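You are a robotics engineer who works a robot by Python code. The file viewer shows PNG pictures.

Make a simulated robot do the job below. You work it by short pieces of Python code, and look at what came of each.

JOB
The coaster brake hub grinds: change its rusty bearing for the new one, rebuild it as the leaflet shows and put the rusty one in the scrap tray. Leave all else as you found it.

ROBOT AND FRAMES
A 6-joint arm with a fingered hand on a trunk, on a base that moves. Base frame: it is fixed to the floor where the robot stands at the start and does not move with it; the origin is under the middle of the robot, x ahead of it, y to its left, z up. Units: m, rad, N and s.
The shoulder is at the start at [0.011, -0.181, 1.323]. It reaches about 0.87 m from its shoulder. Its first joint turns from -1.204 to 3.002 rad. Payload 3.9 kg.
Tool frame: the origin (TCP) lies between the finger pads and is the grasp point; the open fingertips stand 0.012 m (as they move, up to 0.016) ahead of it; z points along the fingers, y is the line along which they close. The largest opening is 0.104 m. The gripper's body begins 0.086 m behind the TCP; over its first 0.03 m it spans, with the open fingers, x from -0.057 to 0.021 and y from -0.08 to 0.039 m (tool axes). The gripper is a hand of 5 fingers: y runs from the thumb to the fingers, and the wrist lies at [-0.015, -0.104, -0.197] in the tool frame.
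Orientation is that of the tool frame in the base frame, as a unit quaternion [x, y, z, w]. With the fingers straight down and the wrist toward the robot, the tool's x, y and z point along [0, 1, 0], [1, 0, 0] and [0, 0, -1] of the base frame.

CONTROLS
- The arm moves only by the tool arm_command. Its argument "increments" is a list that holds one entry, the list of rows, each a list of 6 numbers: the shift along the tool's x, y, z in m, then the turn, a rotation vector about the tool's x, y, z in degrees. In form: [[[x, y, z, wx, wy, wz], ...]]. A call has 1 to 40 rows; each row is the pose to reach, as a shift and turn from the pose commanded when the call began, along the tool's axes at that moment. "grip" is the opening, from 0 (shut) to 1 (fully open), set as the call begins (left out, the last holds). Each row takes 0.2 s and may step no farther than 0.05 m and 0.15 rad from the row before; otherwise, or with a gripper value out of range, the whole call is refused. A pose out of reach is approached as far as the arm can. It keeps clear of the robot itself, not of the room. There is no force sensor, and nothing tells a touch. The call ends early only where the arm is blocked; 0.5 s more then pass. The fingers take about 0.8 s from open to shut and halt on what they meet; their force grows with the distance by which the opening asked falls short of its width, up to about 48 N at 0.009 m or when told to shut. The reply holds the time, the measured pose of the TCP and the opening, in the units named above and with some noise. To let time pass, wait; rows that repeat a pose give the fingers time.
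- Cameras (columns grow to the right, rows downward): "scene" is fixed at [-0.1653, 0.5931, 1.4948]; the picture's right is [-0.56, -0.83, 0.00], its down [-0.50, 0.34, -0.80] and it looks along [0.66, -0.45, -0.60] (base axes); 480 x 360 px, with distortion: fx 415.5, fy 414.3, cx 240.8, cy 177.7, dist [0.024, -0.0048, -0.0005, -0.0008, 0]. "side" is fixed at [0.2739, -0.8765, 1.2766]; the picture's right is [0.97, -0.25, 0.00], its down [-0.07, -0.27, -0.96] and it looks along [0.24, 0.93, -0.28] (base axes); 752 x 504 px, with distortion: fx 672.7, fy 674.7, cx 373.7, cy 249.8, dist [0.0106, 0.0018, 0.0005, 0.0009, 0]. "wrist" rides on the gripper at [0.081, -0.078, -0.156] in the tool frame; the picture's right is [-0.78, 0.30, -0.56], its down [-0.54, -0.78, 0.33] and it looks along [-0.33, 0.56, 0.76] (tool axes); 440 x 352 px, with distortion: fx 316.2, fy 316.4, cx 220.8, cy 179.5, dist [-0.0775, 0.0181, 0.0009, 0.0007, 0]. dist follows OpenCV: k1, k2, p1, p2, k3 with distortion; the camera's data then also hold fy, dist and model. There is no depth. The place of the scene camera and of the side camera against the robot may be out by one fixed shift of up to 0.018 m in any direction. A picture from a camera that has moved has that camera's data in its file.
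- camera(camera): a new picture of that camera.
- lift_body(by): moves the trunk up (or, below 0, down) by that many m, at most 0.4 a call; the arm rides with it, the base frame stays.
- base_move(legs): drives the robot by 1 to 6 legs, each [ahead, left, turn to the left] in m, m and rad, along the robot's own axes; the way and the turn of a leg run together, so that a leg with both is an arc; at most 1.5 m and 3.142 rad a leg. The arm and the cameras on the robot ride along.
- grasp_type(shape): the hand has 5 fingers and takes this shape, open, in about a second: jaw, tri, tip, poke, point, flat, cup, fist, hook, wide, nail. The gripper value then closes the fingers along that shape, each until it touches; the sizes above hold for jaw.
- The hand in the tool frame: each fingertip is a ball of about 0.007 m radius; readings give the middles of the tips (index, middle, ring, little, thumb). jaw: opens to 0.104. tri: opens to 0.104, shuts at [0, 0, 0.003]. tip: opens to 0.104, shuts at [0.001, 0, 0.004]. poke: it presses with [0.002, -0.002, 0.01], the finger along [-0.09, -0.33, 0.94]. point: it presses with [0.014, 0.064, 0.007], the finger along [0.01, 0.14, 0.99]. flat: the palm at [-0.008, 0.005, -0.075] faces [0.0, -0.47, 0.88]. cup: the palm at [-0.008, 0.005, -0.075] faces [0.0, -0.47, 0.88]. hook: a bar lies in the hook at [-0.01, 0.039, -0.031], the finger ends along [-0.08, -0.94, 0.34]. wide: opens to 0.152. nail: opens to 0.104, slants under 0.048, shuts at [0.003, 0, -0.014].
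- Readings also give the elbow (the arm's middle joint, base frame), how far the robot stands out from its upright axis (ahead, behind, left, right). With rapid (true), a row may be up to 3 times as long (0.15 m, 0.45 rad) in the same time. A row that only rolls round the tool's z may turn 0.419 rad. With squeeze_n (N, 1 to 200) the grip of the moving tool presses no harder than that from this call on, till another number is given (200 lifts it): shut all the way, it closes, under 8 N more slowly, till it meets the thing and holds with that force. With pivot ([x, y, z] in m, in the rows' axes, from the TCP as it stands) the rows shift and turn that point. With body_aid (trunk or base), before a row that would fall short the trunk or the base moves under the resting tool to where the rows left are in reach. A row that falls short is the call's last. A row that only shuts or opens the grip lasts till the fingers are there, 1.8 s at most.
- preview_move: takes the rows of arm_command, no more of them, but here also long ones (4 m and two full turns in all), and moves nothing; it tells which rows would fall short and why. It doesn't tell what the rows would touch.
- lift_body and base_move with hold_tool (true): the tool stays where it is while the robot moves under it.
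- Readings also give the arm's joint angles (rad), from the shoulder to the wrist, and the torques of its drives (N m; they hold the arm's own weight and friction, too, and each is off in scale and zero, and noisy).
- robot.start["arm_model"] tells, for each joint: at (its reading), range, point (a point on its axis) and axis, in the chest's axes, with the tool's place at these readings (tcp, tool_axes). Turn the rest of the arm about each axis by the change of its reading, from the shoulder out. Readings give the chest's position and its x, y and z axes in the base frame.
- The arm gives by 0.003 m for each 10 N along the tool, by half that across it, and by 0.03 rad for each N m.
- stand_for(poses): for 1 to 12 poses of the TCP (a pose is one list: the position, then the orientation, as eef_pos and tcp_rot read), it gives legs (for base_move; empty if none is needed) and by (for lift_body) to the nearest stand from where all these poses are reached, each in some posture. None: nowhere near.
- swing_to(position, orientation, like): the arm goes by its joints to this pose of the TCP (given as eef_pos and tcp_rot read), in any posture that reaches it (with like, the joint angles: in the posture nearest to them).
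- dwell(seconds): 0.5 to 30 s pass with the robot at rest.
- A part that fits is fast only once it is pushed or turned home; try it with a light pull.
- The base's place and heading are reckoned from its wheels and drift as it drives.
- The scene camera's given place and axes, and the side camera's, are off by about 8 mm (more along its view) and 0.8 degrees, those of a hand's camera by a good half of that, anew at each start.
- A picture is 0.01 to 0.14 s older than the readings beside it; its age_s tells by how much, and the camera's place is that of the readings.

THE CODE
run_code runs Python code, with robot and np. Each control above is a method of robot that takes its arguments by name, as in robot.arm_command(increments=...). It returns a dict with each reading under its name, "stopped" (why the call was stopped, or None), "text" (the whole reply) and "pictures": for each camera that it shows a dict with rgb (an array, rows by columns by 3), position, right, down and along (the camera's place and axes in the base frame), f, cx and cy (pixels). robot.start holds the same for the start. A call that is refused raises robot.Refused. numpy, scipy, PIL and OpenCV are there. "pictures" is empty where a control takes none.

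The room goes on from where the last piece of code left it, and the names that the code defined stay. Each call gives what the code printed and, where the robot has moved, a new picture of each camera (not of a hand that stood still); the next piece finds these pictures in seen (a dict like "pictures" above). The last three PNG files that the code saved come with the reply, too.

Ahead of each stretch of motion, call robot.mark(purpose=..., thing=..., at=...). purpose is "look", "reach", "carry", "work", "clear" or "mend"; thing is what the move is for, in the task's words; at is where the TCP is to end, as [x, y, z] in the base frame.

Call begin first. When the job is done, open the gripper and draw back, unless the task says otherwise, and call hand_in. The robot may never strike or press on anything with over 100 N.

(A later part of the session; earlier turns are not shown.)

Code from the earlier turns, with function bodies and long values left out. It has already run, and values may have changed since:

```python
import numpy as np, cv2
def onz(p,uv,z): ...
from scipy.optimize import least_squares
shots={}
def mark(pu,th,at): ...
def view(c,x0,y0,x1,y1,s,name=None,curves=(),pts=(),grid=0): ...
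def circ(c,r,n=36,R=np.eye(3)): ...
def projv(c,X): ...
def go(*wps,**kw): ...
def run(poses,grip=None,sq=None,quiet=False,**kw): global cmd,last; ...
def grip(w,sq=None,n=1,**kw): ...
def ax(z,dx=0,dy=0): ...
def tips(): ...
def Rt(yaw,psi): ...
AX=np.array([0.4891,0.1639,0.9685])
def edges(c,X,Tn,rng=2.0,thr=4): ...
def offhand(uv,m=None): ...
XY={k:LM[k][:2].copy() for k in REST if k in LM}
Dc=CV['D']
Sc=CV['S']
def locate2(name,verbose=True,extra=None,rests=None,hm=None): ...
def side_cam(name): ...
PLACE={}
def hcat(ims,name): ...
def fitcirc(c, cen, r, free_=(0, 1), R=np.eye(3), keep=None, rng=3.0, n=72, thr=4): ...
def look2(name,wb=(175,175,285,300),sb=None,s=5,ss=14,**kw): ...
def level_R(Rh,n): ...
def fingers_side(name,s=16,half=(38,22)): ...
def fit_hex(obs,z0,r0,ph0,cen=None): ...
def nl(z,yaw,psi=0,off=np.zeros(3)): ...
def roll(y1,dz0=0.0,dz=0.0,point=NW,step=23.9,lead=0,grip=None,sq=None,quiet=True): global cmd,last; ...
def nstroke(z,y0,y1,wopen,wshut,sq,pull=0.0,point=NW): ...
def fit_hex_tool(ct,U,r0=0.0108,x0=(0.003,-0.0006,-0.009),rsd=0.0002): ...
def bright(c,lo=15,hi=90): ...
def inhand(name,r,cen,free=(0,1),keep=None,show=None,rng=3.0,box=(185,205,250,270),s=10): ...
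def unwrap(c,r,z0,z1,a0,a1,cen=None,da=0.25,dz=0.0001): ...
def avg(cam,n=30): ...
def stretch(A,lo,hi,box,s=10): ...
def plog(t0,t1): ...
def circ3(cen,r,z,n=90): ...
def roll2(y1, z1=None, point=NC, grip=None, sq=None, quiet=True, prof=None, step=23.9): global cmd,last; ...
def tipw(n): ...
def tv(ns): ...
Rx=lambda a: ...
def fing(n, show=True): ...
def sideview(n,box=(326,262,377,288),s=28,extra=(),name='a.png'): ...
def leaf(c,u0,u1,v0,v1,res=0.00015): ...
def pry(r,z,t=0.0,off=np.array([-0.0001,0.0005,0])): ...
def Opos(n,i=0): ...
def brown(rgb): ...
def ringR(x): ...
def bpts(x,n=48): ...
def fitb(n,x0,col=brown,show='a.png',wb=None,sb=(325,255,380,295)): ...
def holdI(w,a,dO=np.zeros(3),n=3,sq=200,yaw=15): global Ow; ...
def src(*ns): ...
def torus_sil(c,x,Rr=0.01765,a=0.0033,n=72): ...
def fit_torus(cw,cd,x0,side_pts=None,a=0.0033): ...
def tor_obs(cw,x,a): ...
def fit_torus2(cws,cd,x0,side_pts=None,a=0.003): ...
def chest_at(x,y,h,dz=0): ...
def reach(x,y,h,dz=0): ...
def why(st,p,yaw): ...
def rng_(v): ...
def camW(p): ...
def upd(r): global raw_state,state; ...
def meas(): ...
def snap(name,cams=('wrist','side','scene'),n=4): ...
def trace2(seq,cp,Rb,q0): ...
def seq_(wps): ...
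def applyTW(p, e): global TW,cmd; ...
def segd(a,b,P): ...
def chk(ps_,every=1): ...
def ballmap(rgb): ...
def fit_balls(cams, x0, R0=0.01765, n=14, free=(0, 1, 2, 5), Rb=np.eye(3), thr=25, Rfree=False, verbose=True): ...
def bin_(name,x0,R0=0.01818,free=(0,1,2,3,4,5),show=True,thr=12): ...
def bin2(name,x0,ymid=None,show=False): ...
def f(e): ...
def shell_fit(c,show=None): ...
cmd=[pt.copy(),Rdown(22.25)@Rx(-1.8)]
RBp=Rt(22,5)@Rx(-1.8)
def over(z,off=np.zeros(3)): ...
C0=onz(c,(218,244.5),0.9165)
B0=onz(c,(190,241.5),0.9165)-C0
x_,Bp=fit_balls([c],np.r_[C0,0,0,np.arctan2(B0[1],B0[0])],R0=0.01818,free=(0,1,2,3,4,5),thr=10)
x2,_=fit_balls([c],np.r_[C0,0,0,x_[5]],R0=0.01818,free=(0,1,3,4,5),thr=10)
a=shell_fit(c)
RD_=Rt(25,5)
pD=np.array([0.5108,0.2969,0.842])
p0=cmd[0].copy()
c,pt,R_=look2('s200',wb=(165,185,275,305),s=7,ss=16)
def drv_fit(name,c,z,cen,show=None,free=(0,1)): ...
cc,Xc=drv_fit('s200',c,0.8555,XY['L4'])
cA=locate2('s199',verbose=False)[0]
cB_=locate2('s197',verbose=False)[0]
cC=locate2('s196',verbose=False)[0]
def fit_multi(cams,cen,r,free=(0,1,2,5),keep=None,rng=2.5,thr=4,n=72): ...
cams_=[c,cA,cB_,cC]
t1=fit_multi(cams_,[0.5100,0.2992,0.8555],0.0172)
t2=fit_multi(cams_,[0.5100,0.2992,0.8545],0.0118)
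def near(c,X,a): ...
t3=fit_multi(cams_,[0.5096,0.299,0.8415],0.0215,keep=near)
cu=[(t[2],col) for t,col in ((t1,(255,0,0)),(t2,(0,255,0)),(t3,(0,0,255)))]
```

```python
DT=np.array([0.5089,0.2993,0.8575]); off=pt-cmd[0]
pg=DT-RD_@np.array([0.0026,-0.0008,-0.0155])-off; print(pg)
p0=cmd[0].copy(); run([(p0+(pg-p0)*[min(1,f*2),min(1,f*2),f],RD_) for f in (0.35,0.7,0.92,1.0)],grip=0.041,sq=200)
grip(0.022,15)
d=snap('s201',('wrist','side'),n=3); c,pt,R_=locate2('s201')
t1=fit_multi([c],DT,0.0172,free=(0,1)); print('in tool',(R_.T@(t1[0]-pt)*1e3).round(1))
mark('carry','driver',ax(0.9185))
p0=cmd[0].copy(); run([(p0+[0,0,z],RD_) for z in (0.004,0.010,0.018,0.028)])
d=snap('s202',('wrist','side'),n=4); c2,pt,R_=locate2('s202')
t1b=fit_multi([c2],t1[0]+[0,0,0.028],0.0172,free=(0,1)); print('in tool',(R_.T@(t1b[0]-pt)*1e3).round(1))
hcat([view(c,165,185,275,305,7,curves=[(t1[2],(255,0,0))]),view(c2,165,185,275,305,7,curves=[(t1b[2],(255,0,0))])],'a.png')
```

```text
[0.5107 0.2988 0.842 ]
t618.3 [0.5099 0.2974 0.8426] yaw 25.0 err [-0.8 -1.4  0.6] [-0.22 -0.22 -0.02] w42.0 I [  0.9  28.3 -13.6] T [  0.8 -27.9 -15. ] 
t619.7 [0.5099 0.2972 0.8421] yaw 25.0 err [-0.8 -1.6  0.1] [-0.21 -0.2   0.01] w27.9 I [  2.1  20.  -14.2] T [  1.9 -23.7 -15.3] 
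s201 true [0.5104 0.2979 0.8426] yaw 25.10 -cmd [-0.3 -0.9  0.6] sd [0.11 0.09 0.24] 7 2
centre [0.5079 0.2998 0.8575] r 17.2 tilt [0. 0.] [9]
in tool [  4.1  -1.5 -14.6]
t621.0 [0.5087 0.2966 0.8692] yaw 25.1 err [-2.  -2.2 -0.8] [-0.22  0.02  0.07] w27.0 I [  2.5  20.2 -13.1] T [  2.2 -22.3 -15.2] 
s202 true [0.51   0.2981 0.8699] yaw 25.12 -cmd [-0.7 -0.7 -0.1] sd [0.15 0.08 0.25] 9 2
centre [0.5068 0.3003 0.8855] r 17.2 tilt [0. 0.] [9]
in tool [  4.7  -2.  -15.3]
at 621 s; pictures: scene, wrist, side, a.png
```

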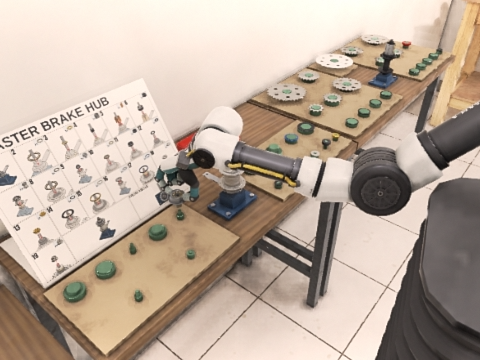

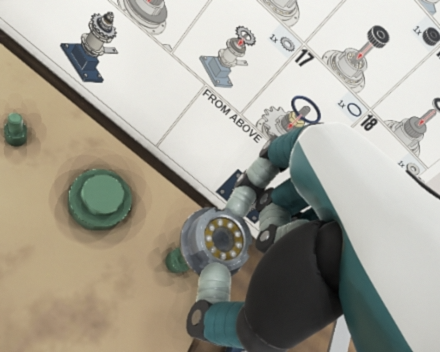

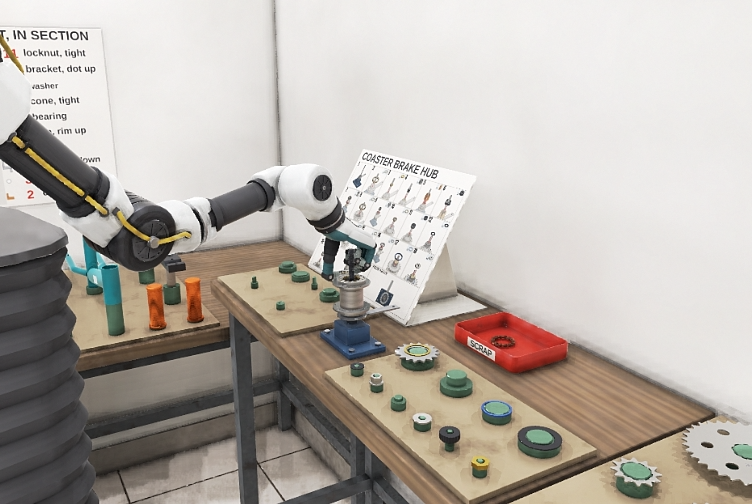

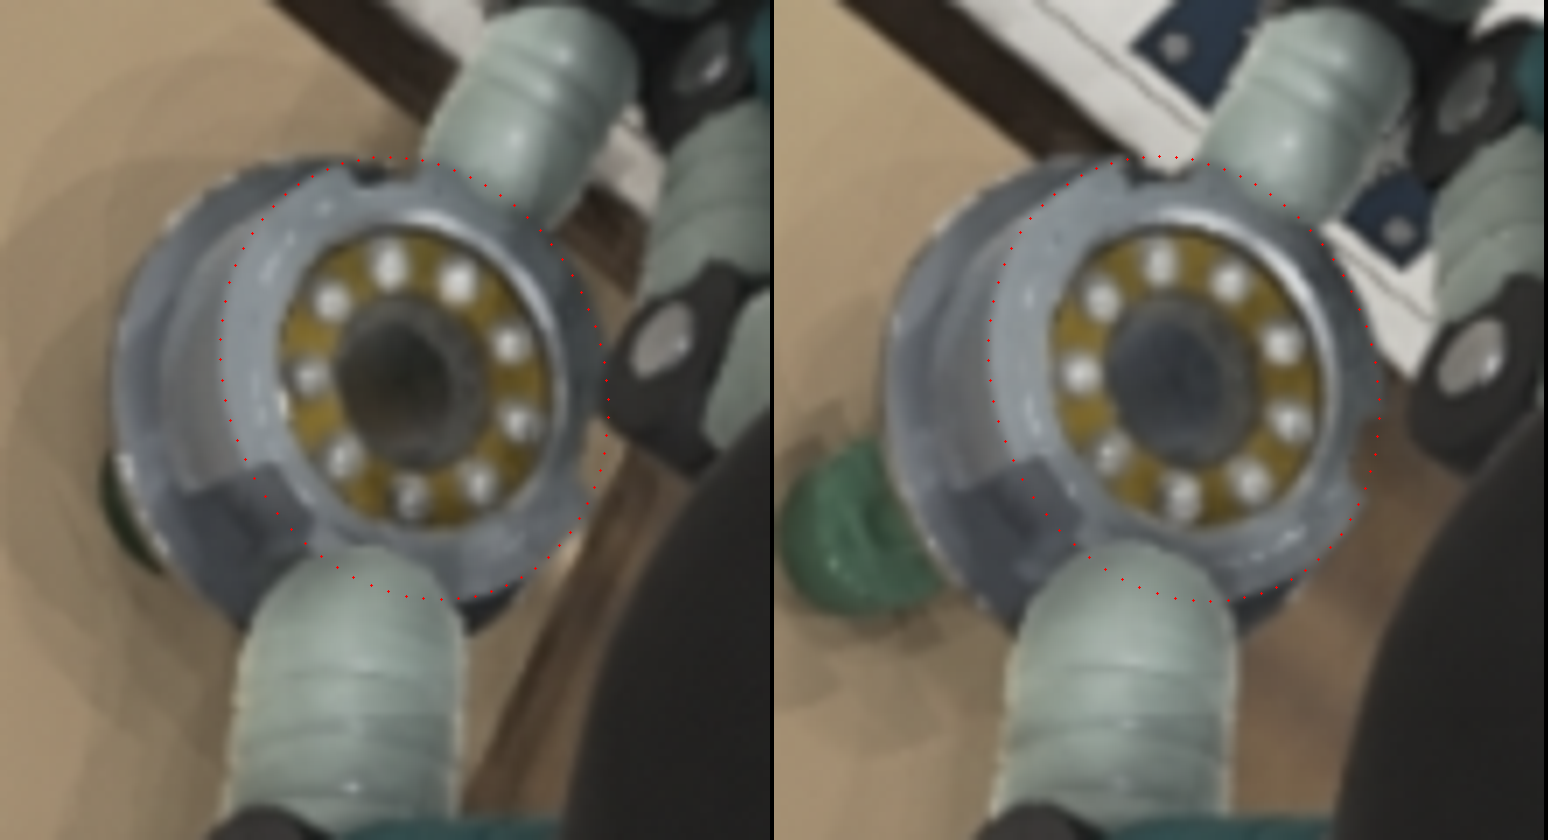

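```python
RDh=Rt(22,5); DIN=np.array([0.0044,-0.0016,-0.0148])
def dover(z,off=np.zeros(3)): return np.r_[(ax(0)-RDh@DIN)[:2],z]-off
p0=cmd[0].copy()
go((p0+[-0.002,-0.01,0.05],Rt(24.5,5),0.025),(np.array([0.499,0.235,0.998]),Rt(23,5),0.035),(dover(1.0005,np.array([0.0003,-0.0003,0])),RDh,0.025))
d=snap('s203',n=6); c,pt,R_=locate2('s203'); cd=side_cam('s203'); sc=dict(Sc); sc['rgb']=d['scene']['rgb']
t1=fit_multi([c],pt+R_@DIN,0.0172,free=(0,1)); print('in tool',(R_.T@(t1[0]-pt)*1e3).round(1),'top-ax',((t1[0]-ax(0))[:2]*1e3).round(1))
t3=fit_multi([c],t1[0]-[0,0,0.013],0.0207,free=(0,1),keep=near); print('flange-ax',((t3[0]-ax(0))[:2]*1e3).round(1))
cu=[(t1[2],(255,0,0)),(t3[2],(0,0,255)),(circ(ax(t1[0][2]-0.037),0.008,36),(0,255,0)),(circ(ax(0.9695),0.00475,24),(255,255,0))]
u=projv(sc,ax(0.985)).round().astype(int)
hcat([view(c,165,190,265,300,6,curves=cu),view(cd,334,212,370,256,16,curves=cu),view(sc,u[0]-14,u[1]-18,u[0]+14,u[1]+18,18,curves=cu)],'a.png')
```

```text
t623.4 [0.4909 0.1619 1.0015] yaw 22.1 err [-0.5 -0.1  1. ] [-0.05 -0.17  0.09] w27.1 I [  2.5  20.2 -13.1] T [  2.2 -22.3 -15.2] 
s203 true [0.4908 0.1617 1.0006] yaw 22.13 -cmd [-0.6 -0.2  0.1] sd [0.3  0.22 0.32] 23 1
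centre [0.4879 0.1641 1.0157] r 17.2 tilt [0. 0.] [10]
in tool [  4.6  -1.8 -14.8] top-ax [-1.2  0.2]
centre [0.4878 0.1638 1.0027] r 20.7 tilt [0. 0.] [21]
flange-ax [-1.3 -0.1]
at 623 s; pictures: scene, wrist, side, a.png
```

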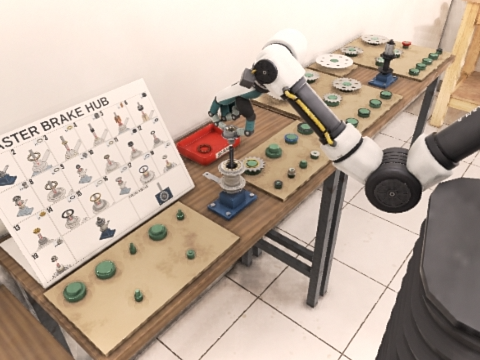

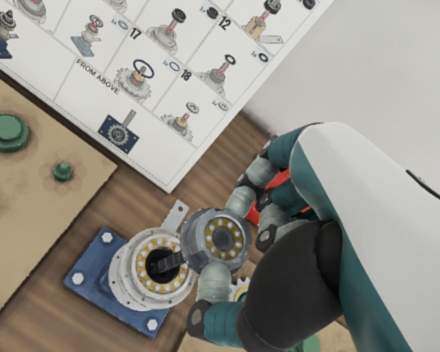

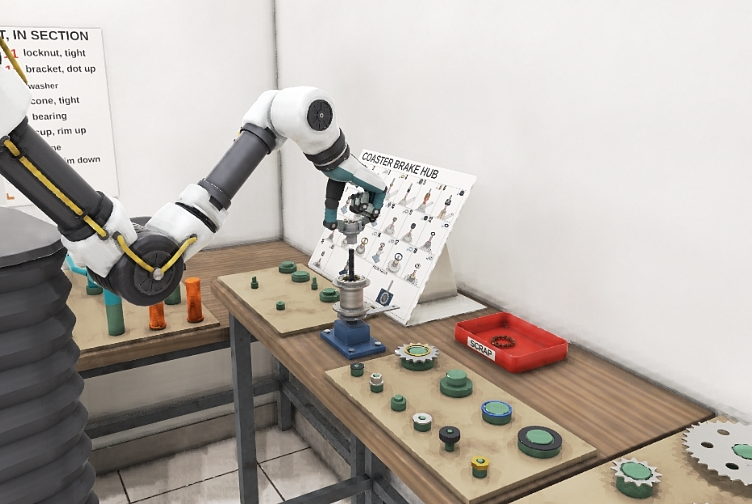

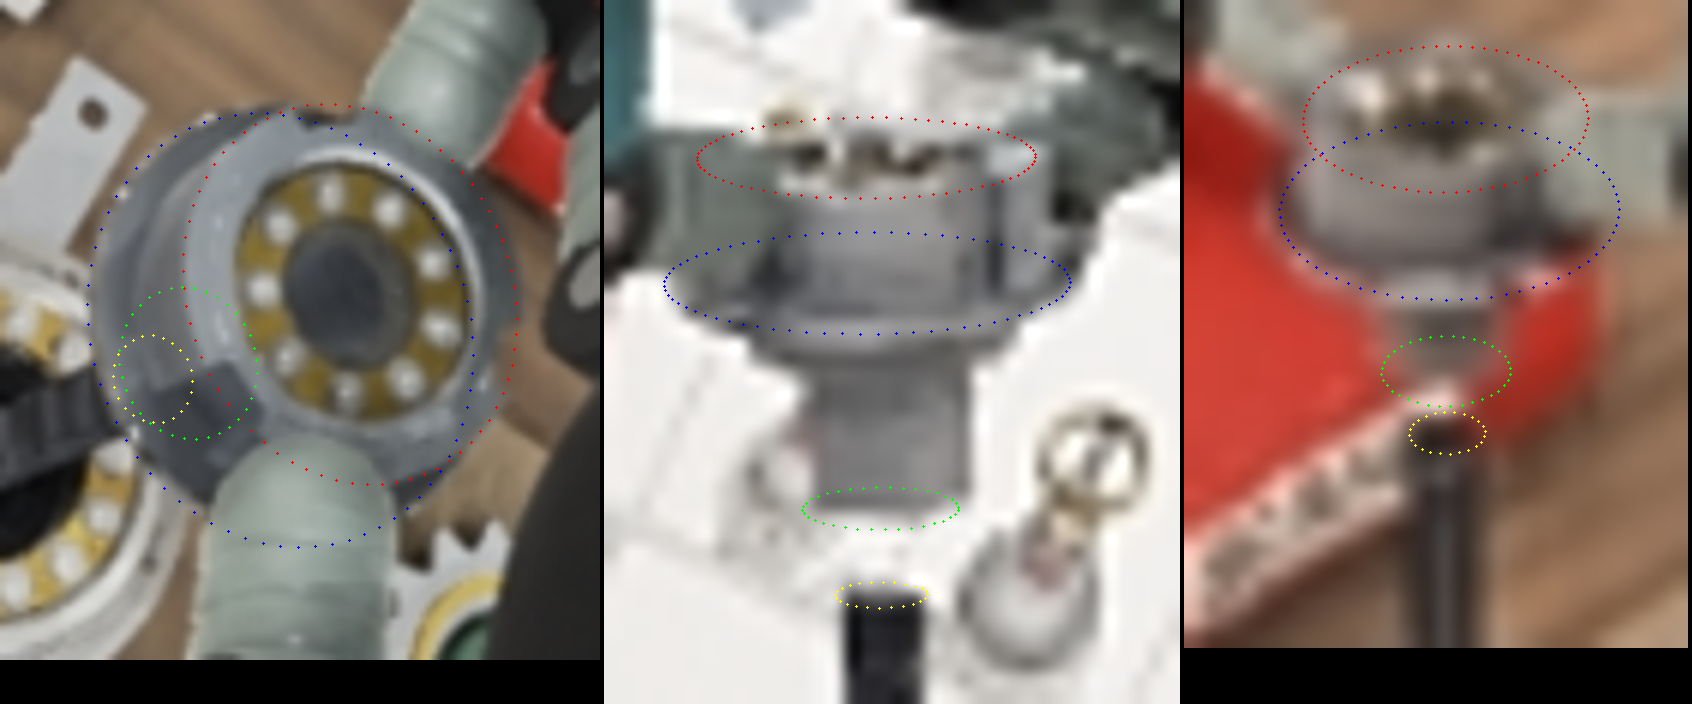

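```python
d=snap('s204',('side','scene'),n=14); cd=dict(Dc); cd['rgb']=d['side']['rgb']; sc=dict(Sc); sc['rgb']=d['scene']['rgb']
def vview(c,z0,z1,half=0.025,res=0.0001,cen=None):
    cen=AX if cen is None else cen
    v=np.r_[(np.array(cen[:2])-c['position'][:2]),0]; v/=np.linalg.norm(v); e=np.cross(v,[0,0,1])
    U,Z=np.meshgrid(np.arange(-half,half+1e-9,res),np.arange(z1,z0,-res)); X=np.r_[cen[:2],0]+U.ravel()[:,None]*e+Z.ravel()[:,None]*np.array([0,0,1.])
    uv=projv(c,X).astype(np.float32); im=cv2.remap(c['rgb'],uv[:,0].reshape(U.shape),uv[:,1].reshape(U.shape),cv2.INTER_CUBIC)
    return im,e
def vshow(c,z0,z1,half=0.025,res=0.0001,marks=(0.00475,0.008),cen=None):
    im,e=vview(c,z0,z1,half,res,cen); im=im.copy(); m=im.shape[1]//2
    for z in np.arange(np.ceil(z0*200)/200,z1,0.005):
        Y=int(round((z1-z)/res)); cv2.line(im,(0,Y),(12,Y),(255,0,0),1); cv2.putText(im,'%.3f'%z,(14,Y+4),0,0.4,(255,0,0),1)
        for r in marks:
            for s in (-1,1): cv2.circle(im,(int(round(m+s*r/res)),Y),1,(0,255,0),-1)
    return im
def vedges(c,z,r,ch=None,dz=0.0012,rng=0.003,cen=None):
    im,e=vview(c,z-dz,z+dz,0.035,0.0001,cen); g=im.astype(np.float32).mean(0); gr=np.linalg.norm(np.gradient(cv2.GaussianBlur(g[None],(0,0),3)[0],axis=0),axis=1); u=np.arange(-350,351)*0.1
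    o=[]
    for s in (-1,1):
        m=np.abs(u-s*r*1e3)<rng*1e3; o.append(u[m][gr[m].argmax()])
    return round((o[0]+o[1])/2,2),round((o[1]-o[0])/2,2)
for nm,k in (('side',cd),('scene',sc)):
    print(nm,vview(k,0.95,0.951)[1].round(2),'axle',[vedges(k,z,0.00475) for z in (0.945,0.955,0.962,0.966)],'stem',[vedges(k,z,0.008) for z in (0.981,0.983,0.985,0.988)])
hcat([vshow(cd,0.95,1.025),vshow(sc,0.95,1.025)],'a.png')
```

```text
side [ 0.97 -0.22  0.  ] axle [(np.float64(-1.65), np.float64(6.05)), (np.float64(0.25), np.float64(4.15)), (np.float64(0.0), np.float64(3.9)), (np.float64(0.1), np.float64(4.2))] stem [(np.float64(1.15), np.float64(8.15)), (np.float64(1.15), np.float64(8.25)), (np.float64(0.9), np.float64(8.6)), (np.float64(0.05), np.float64(9.35))]
scene [-0.55 -0.83  0.  ] axle [(np.float64(-0.8), np.float64(4.7)), (np.float64(-1.65), np.float64(5.85)), (np.float64(-0.5), np.float64(4.9)), (np.float64(-1.0), np.float64(5.9))] stem [(np.float64(-1.25), np.float64(7.85)), (np.float64(-1.2), np.float64(7.8)), (np.float64(-1.25), np.float64(7.65)), (np.float64(0.35), np.float64(9.45))]
at 623 s; pictures: a.png
```

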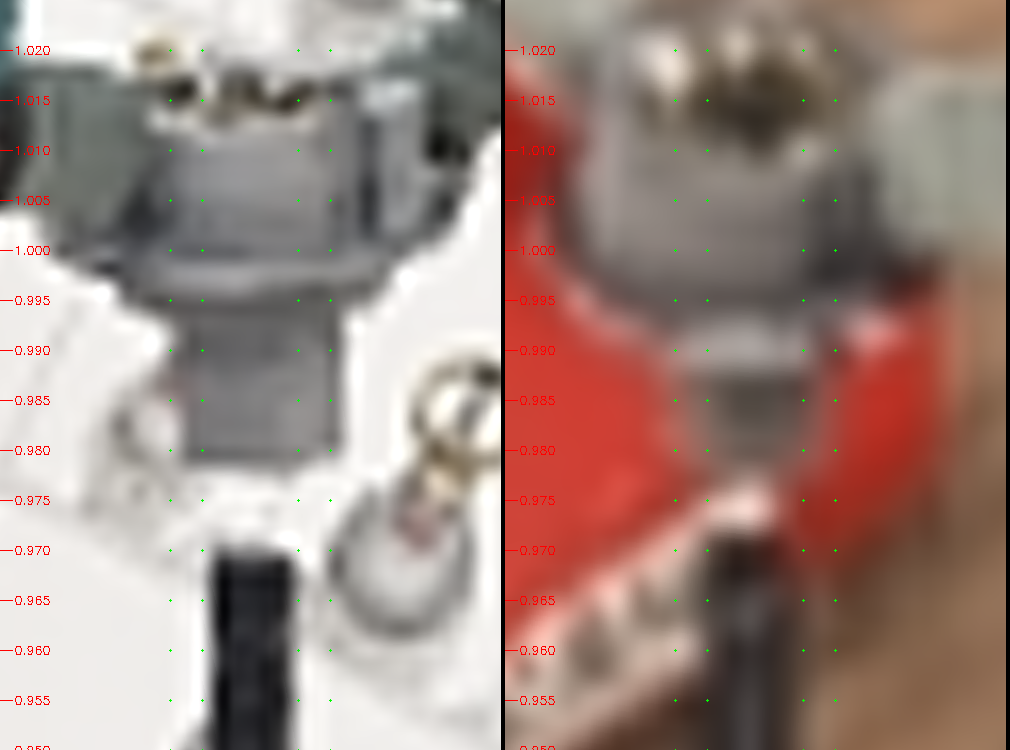

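```python
p0=cmd[0]+[-0.0008,0,0]
def zrun(p,zs,R=None,**kw): return run([(np.r_[p[:2],z],cmd[1] if R is None else R) for z in zs],**kw)
zrun(p0,(0.996,0.992,0.989,0.986,0.984)); tips()
d=snap('s205',('wrist','side'),n=4); c,pt,R_=locate2('s205')
t1=fit_multi([c],pt+R_@DIN,0.0172,free=(0,1)); print('in tool',(R_.T@(t1[0]-pt)*1e3).round(1),'top-ax',((t1[0]-ax(0))[:2]*1e3).round(1))
hcat([view(c,165,190,265,300,6),vshow(side_cam('s205'),0.94,1.015)],'a.png')
```

```text
t624.6 [0.4906 0.1609 0.9847] yaw 22.3 err [-0.1 -1.   0.7] [-0.24 -0.05  0.26] w27.1 I [  2.5  20.2 -13.1] T [  2.2 -22.3 -15.2] 
tips [[2.5, 20.2, -13.1], [-9.0, -3.3, -59.2], [2.2, -22.3, -15.2]] tau [18.46, 0.53, -0.11, 5.67, -0.66, 1.17, 0.03]
s205 true [0.4908 0.1612 0.9845] yaw 22.21 -cmd [ 0.2 -0.7  0.5] sd [0.27 0.31 0.32] 20 1
centre [0.4884 0.1634 0.9996] r 17.2 tilt [0. 0.] [9]
in tool [  4.2  -1.5 -14.8] top-ax [-0.7 -0.5]
at 625 s; pictures: scene, wrist, side, a.png
```

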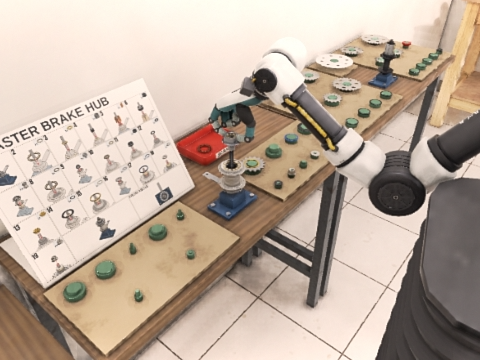

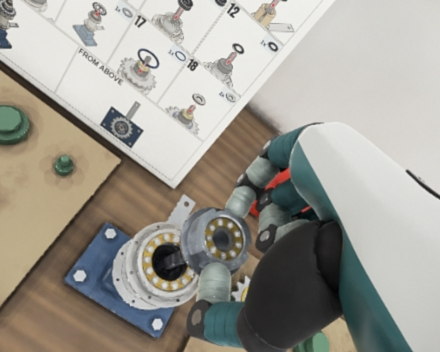

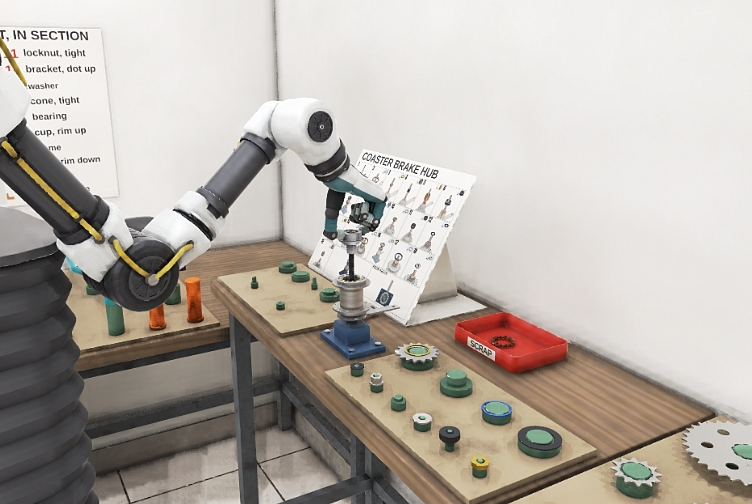

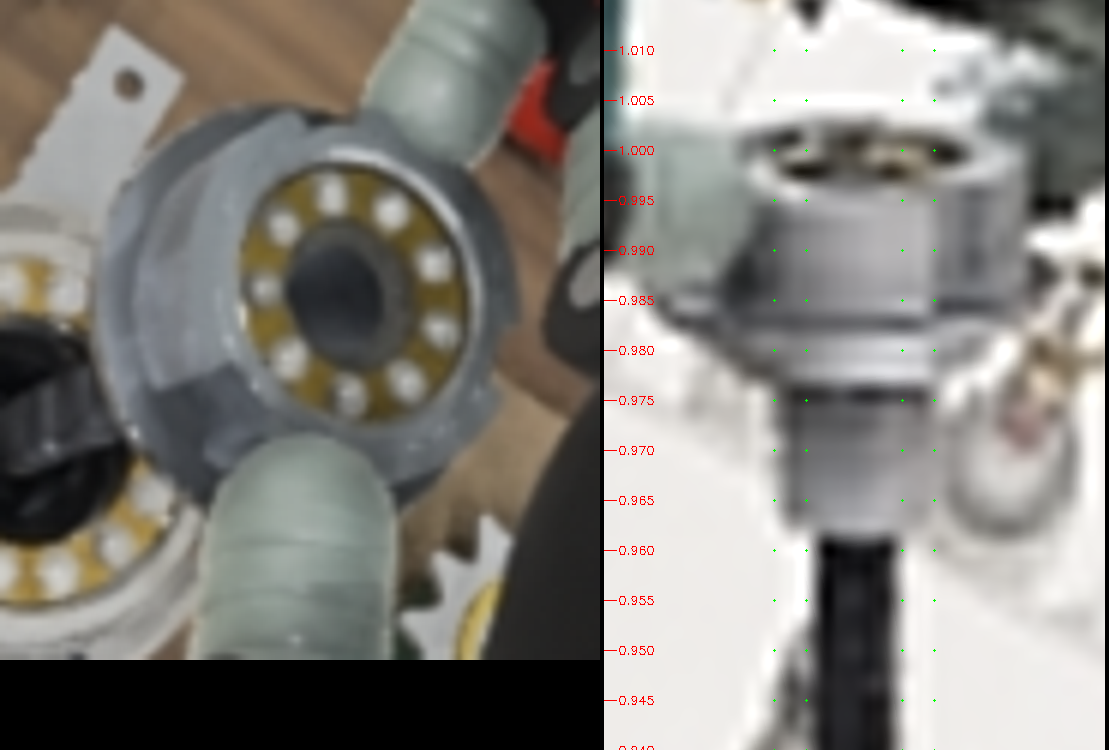

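```python
p0=cmd[0]+[0.0001,0.0005,0]
zrun(p0,(0.978,0.970,0.961,0.952,0.944,0.938,0.933,0.929,0.926)); tips()
d=snap('s206',('wrist','side'),n=4); c,pt,R_=locate2('s206')
t1=fit_multi([c],pt+R_@DIN,0.0172,free=(0,1)); print('in tool',(R_.T@(t1[0]-pt)*1e3).round(1),'top-ax',((t1[0]-ax(0))[:2]*1e3).round(1))
hcat([view(c,150,180,275,310,6),vshow(side_cam('s206'),0.895,0.975,half=0.04)],'a.png')
```

```text
t626.8 [0.4898 0.1607 0.9272] yaw 22.2 err [-1.  -1.8  1.2] [-0.12 -0.07  0.15] w27.1 I [  2.5  20.2 -13.1] T [  0.9 -22.9 -14.5] 
tips [[2.5, 20.2, -13.1], [-9.0, -3.3, -59.2], [0.9, -22.9, -14.5]] tau [18.2, -0.52, -0.1, 5.86, -0.7, 1.06, 0.02]
s206 true [0.4907 0.1618 0.9264] yaw 22.14 -cmd [-0.1 -0.6  0.4] sd [0.23 0.18 0.29] 14 1
centre [0.4881 0.1641 0.9415] r 17.2 tilt [0. 0.] [7]
in tool [  4.3  -1.5 -14.8] top-ax [-1.   0.2]
at 627 s; pictures: scene, wrist, side, a.png
```

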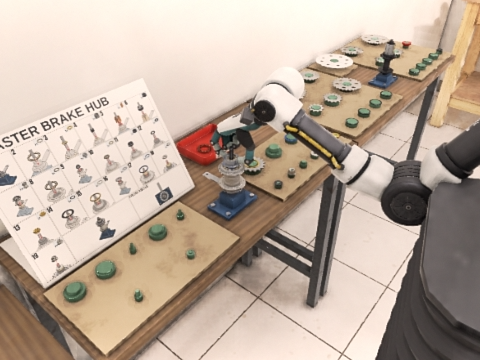

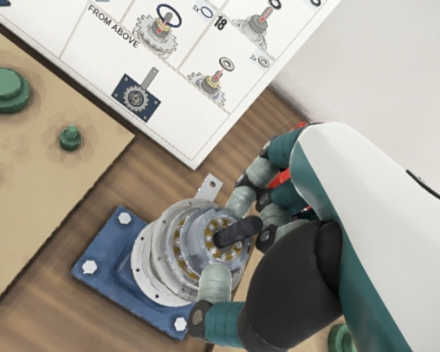

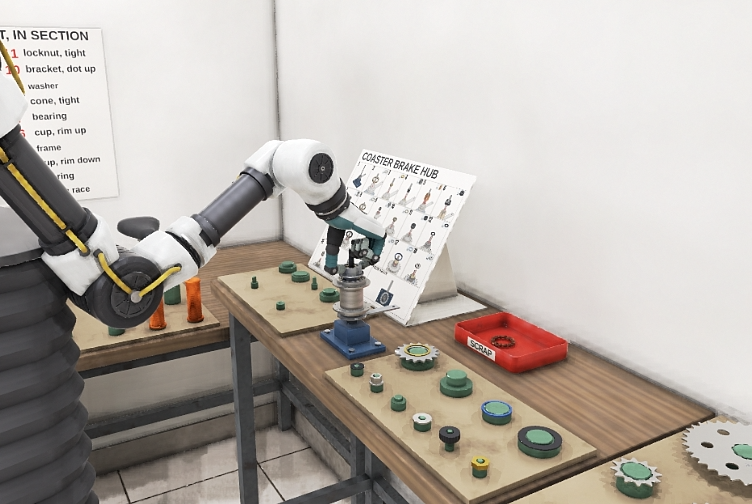

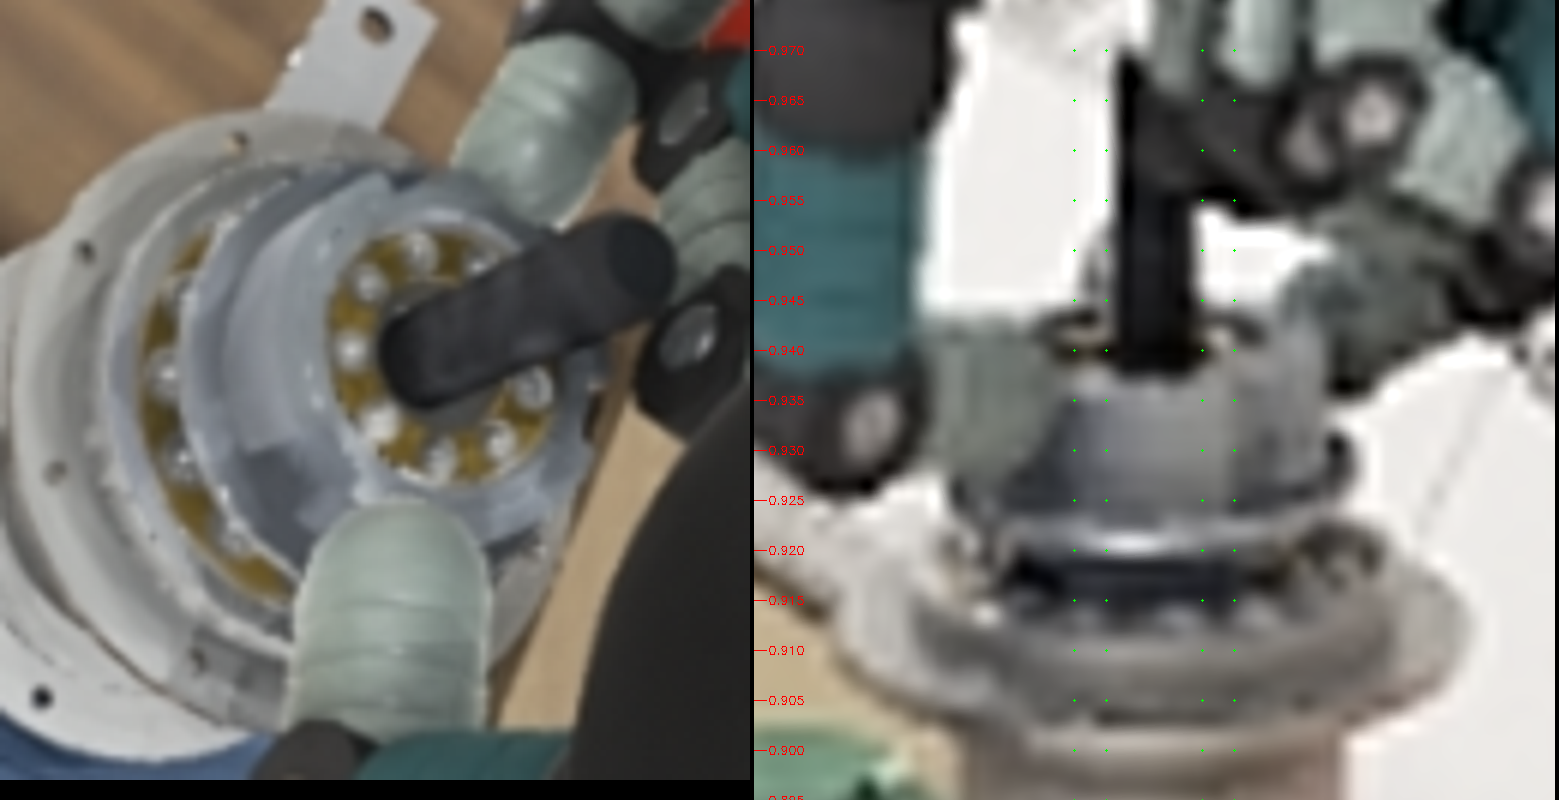

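```python
p0=cmd[0]+[0.0002,0.0002,0]
zrun(p0,(0.923,0.9205,0.9185)); tips()
d=snap('s207',('wrist','side'),n=4); c,pt,R_=locate2('s207')
t1=fit_multi([c],pt+R_@DIN,0.0172,free=(0,1)); print('in tool',(R_.T@(t1[0]-pt)*1e3).round(1),'top-ax',((t1[0]-ax(0))[:2]*1e3).round(1))
cands=[(k,v['cmd'][0].round(4),round(v['state']['gripper_width'],4),v['state']['time_s']) for k,v in shots.items() if 505<v['state']['time_s']<524]; print(cands)
hcat([view(c,150,180,275,310,6),vshow(side_cam('s207'),0.895,0.975,half=0.04)],'a.png')
```

```text
t627.7 [0.4911 0.1601 0.9196] yaw 22.1 err [ 0.2 -2.5  1.1] [-0.2  -0.08  0.15] w27.1 I [  2.6  20.5 -12.9] T [  0.5 -23.6 -14.7] 
tips [[2.6, 20.5, -12.9], [-9.0, -3.3, -59.2], [0.5, -23.6, -14.7]] tau [17.62, 0.44, -0.13, 5.27, -0.63, 1.19, 0.05]
s207 true [0.491  0.1621 0.9198] yaw 22.14 -cmd [ 0.1 -0.5  1.3] sd [0.24 0.21 0.29] 14 1
centre [0.4888 0.1641 0.9349] r 17.2 tilt [0. 0.] [7]
in tool [  3.9  -1.3 -14.8] top-ax [-0.3  0.2]
[('s133', array([0.4896, 0.1627, 0.916 ]), 0.0501, 505.9), ('s134', array([0.4896, 0.1627, 0.936 ]), 0.046, 507.3), ('s135', array([ 0.6379, -0.2159,  0.829 ]), 0.0434, 511.9), ('s136', array([ 0.6379, -0.2169,  0.817 ]), 0.0435, 512.9), ('s137', array([ 0.6379, -0.2169,  0.817 ]), 0.0435, 512.9), ('s138', array([0.4903, 0.1622, 0.9336]), 0.0411, 519.2), ('s139', array([0.4904, 0.1617, 0.9316]), 0.0273, 522.1), ('s140', array([0.4904, 0.1617, 0.9716]), 0.0273, 523.5)]
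at 628 s; pictures: scene, wrist, side, a.png
```

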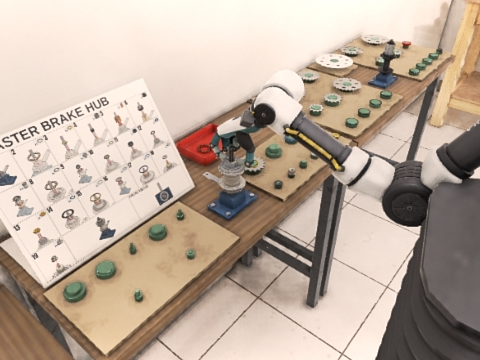

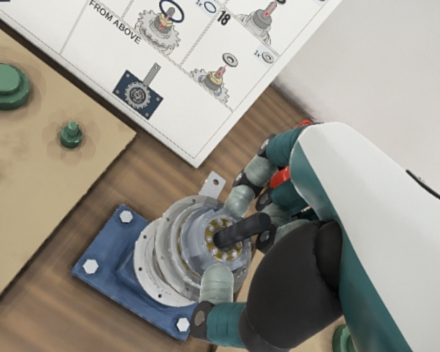

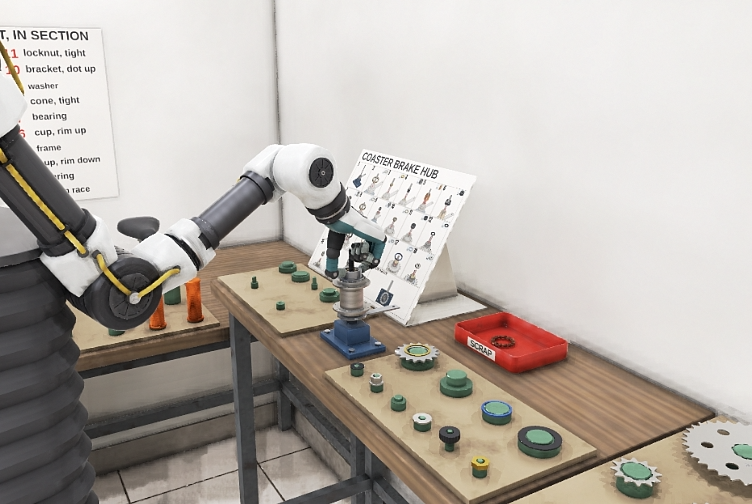

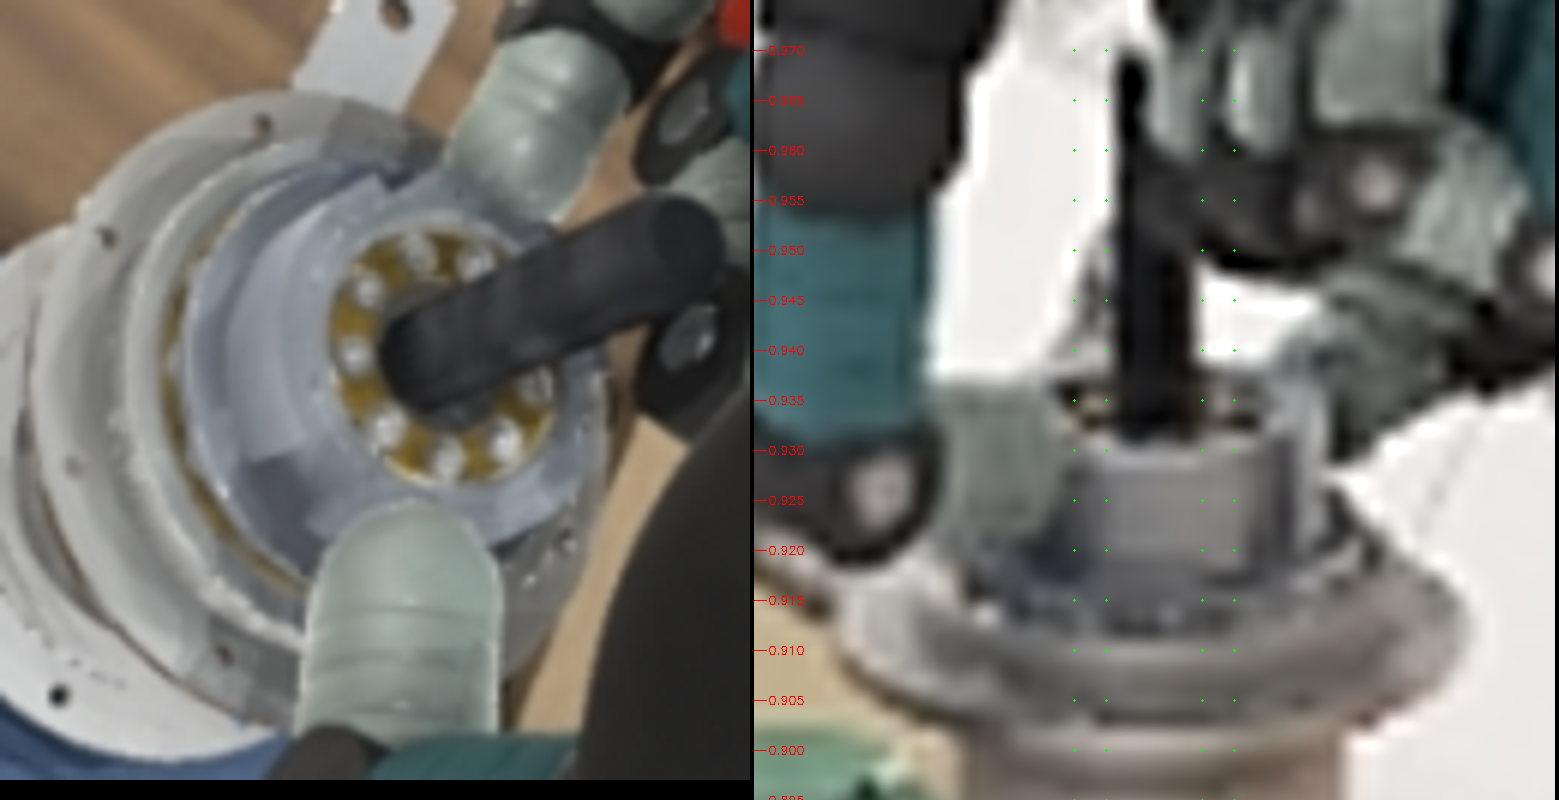

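```python
mark('clear','driver',cmd[0]+[0,0,0.05])
grip(0.041,200)
zrun(cmd[0],(0.925,0.934))
d=snap('s208',('wrist','side'),n=8); c,pt,R_=locate2('s208'); c138=locate2('s138')[0]
for k in (c138,c):
    t1=fit_multi([k],ax(0.934),0.0172,free=(0,1)); t3=fit_multi([k],ax(0.921),0.0207,free=(0,1),keep=near); t2=fit_multi([k],ax(0.934),0.0122,free=(0,1))
hcat([vshow(side_cam('s138'),0.895,0.955,half=0.036),vshow(side_cam('s208'),0.895,0.955,half=0.036)],'a.png')
hcat([view(c138,140,185,265,310,6),view(c,140,185,265,310,6)],'b.png')
```

```text
t629.1 [0.4891 0.1611 0.9189] yaw 22.2 err [-1.9 -1.5  0.4] [-0.19 -0.02  0.22] w42.3 I [  1.3  28.2 -13.8] T [  1.2 -29.3 -14.1] 
t630.0 [0.4894 0.162  0.9336] yaw 22.1 err [-1.5 -0.7 -0.4] [-0.16 -0.09  0.1 ] w41.4 I [  2.   26.7 -14.1] T [  1.2 -29.3 -14.1] 
s208 true [0.4904 0.1629 0.9338] yaw 22.16 -cmd [-0.5  0.3 -0.2] sd [0.25 0.18 0.31] 16 1
s138 true [0.4904 0.163  0.9334] yaw 20.16 -cmd [ 0.1  0.8 -0.2] sd [0.23 0.18 0.26] 16 1
centre [0.4881 0.1641 0.934 ] r 17.2 tilt [0. 0.] [9]
centre [0.4886 0.1637 0.921 ] r 20.7 tilt [0. 0.] [26]
centre [0.4891 0.1639 0.934 ] r 12.2 tilt [0. 0.] [0]
centre [0.4897 0.164  0.934 ] r 17.2 tilt [0. 0.] [9]
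centre [0.4893 0.1645 0.921 ] r 20.7 tilt [0. 0.] [24]
centre [0.4891 0.1639 0.934 ] r 12.2 tilt [0. 0.] [0]
at 630 s; pictures: scene, wrist, side, a.png, b.png
```

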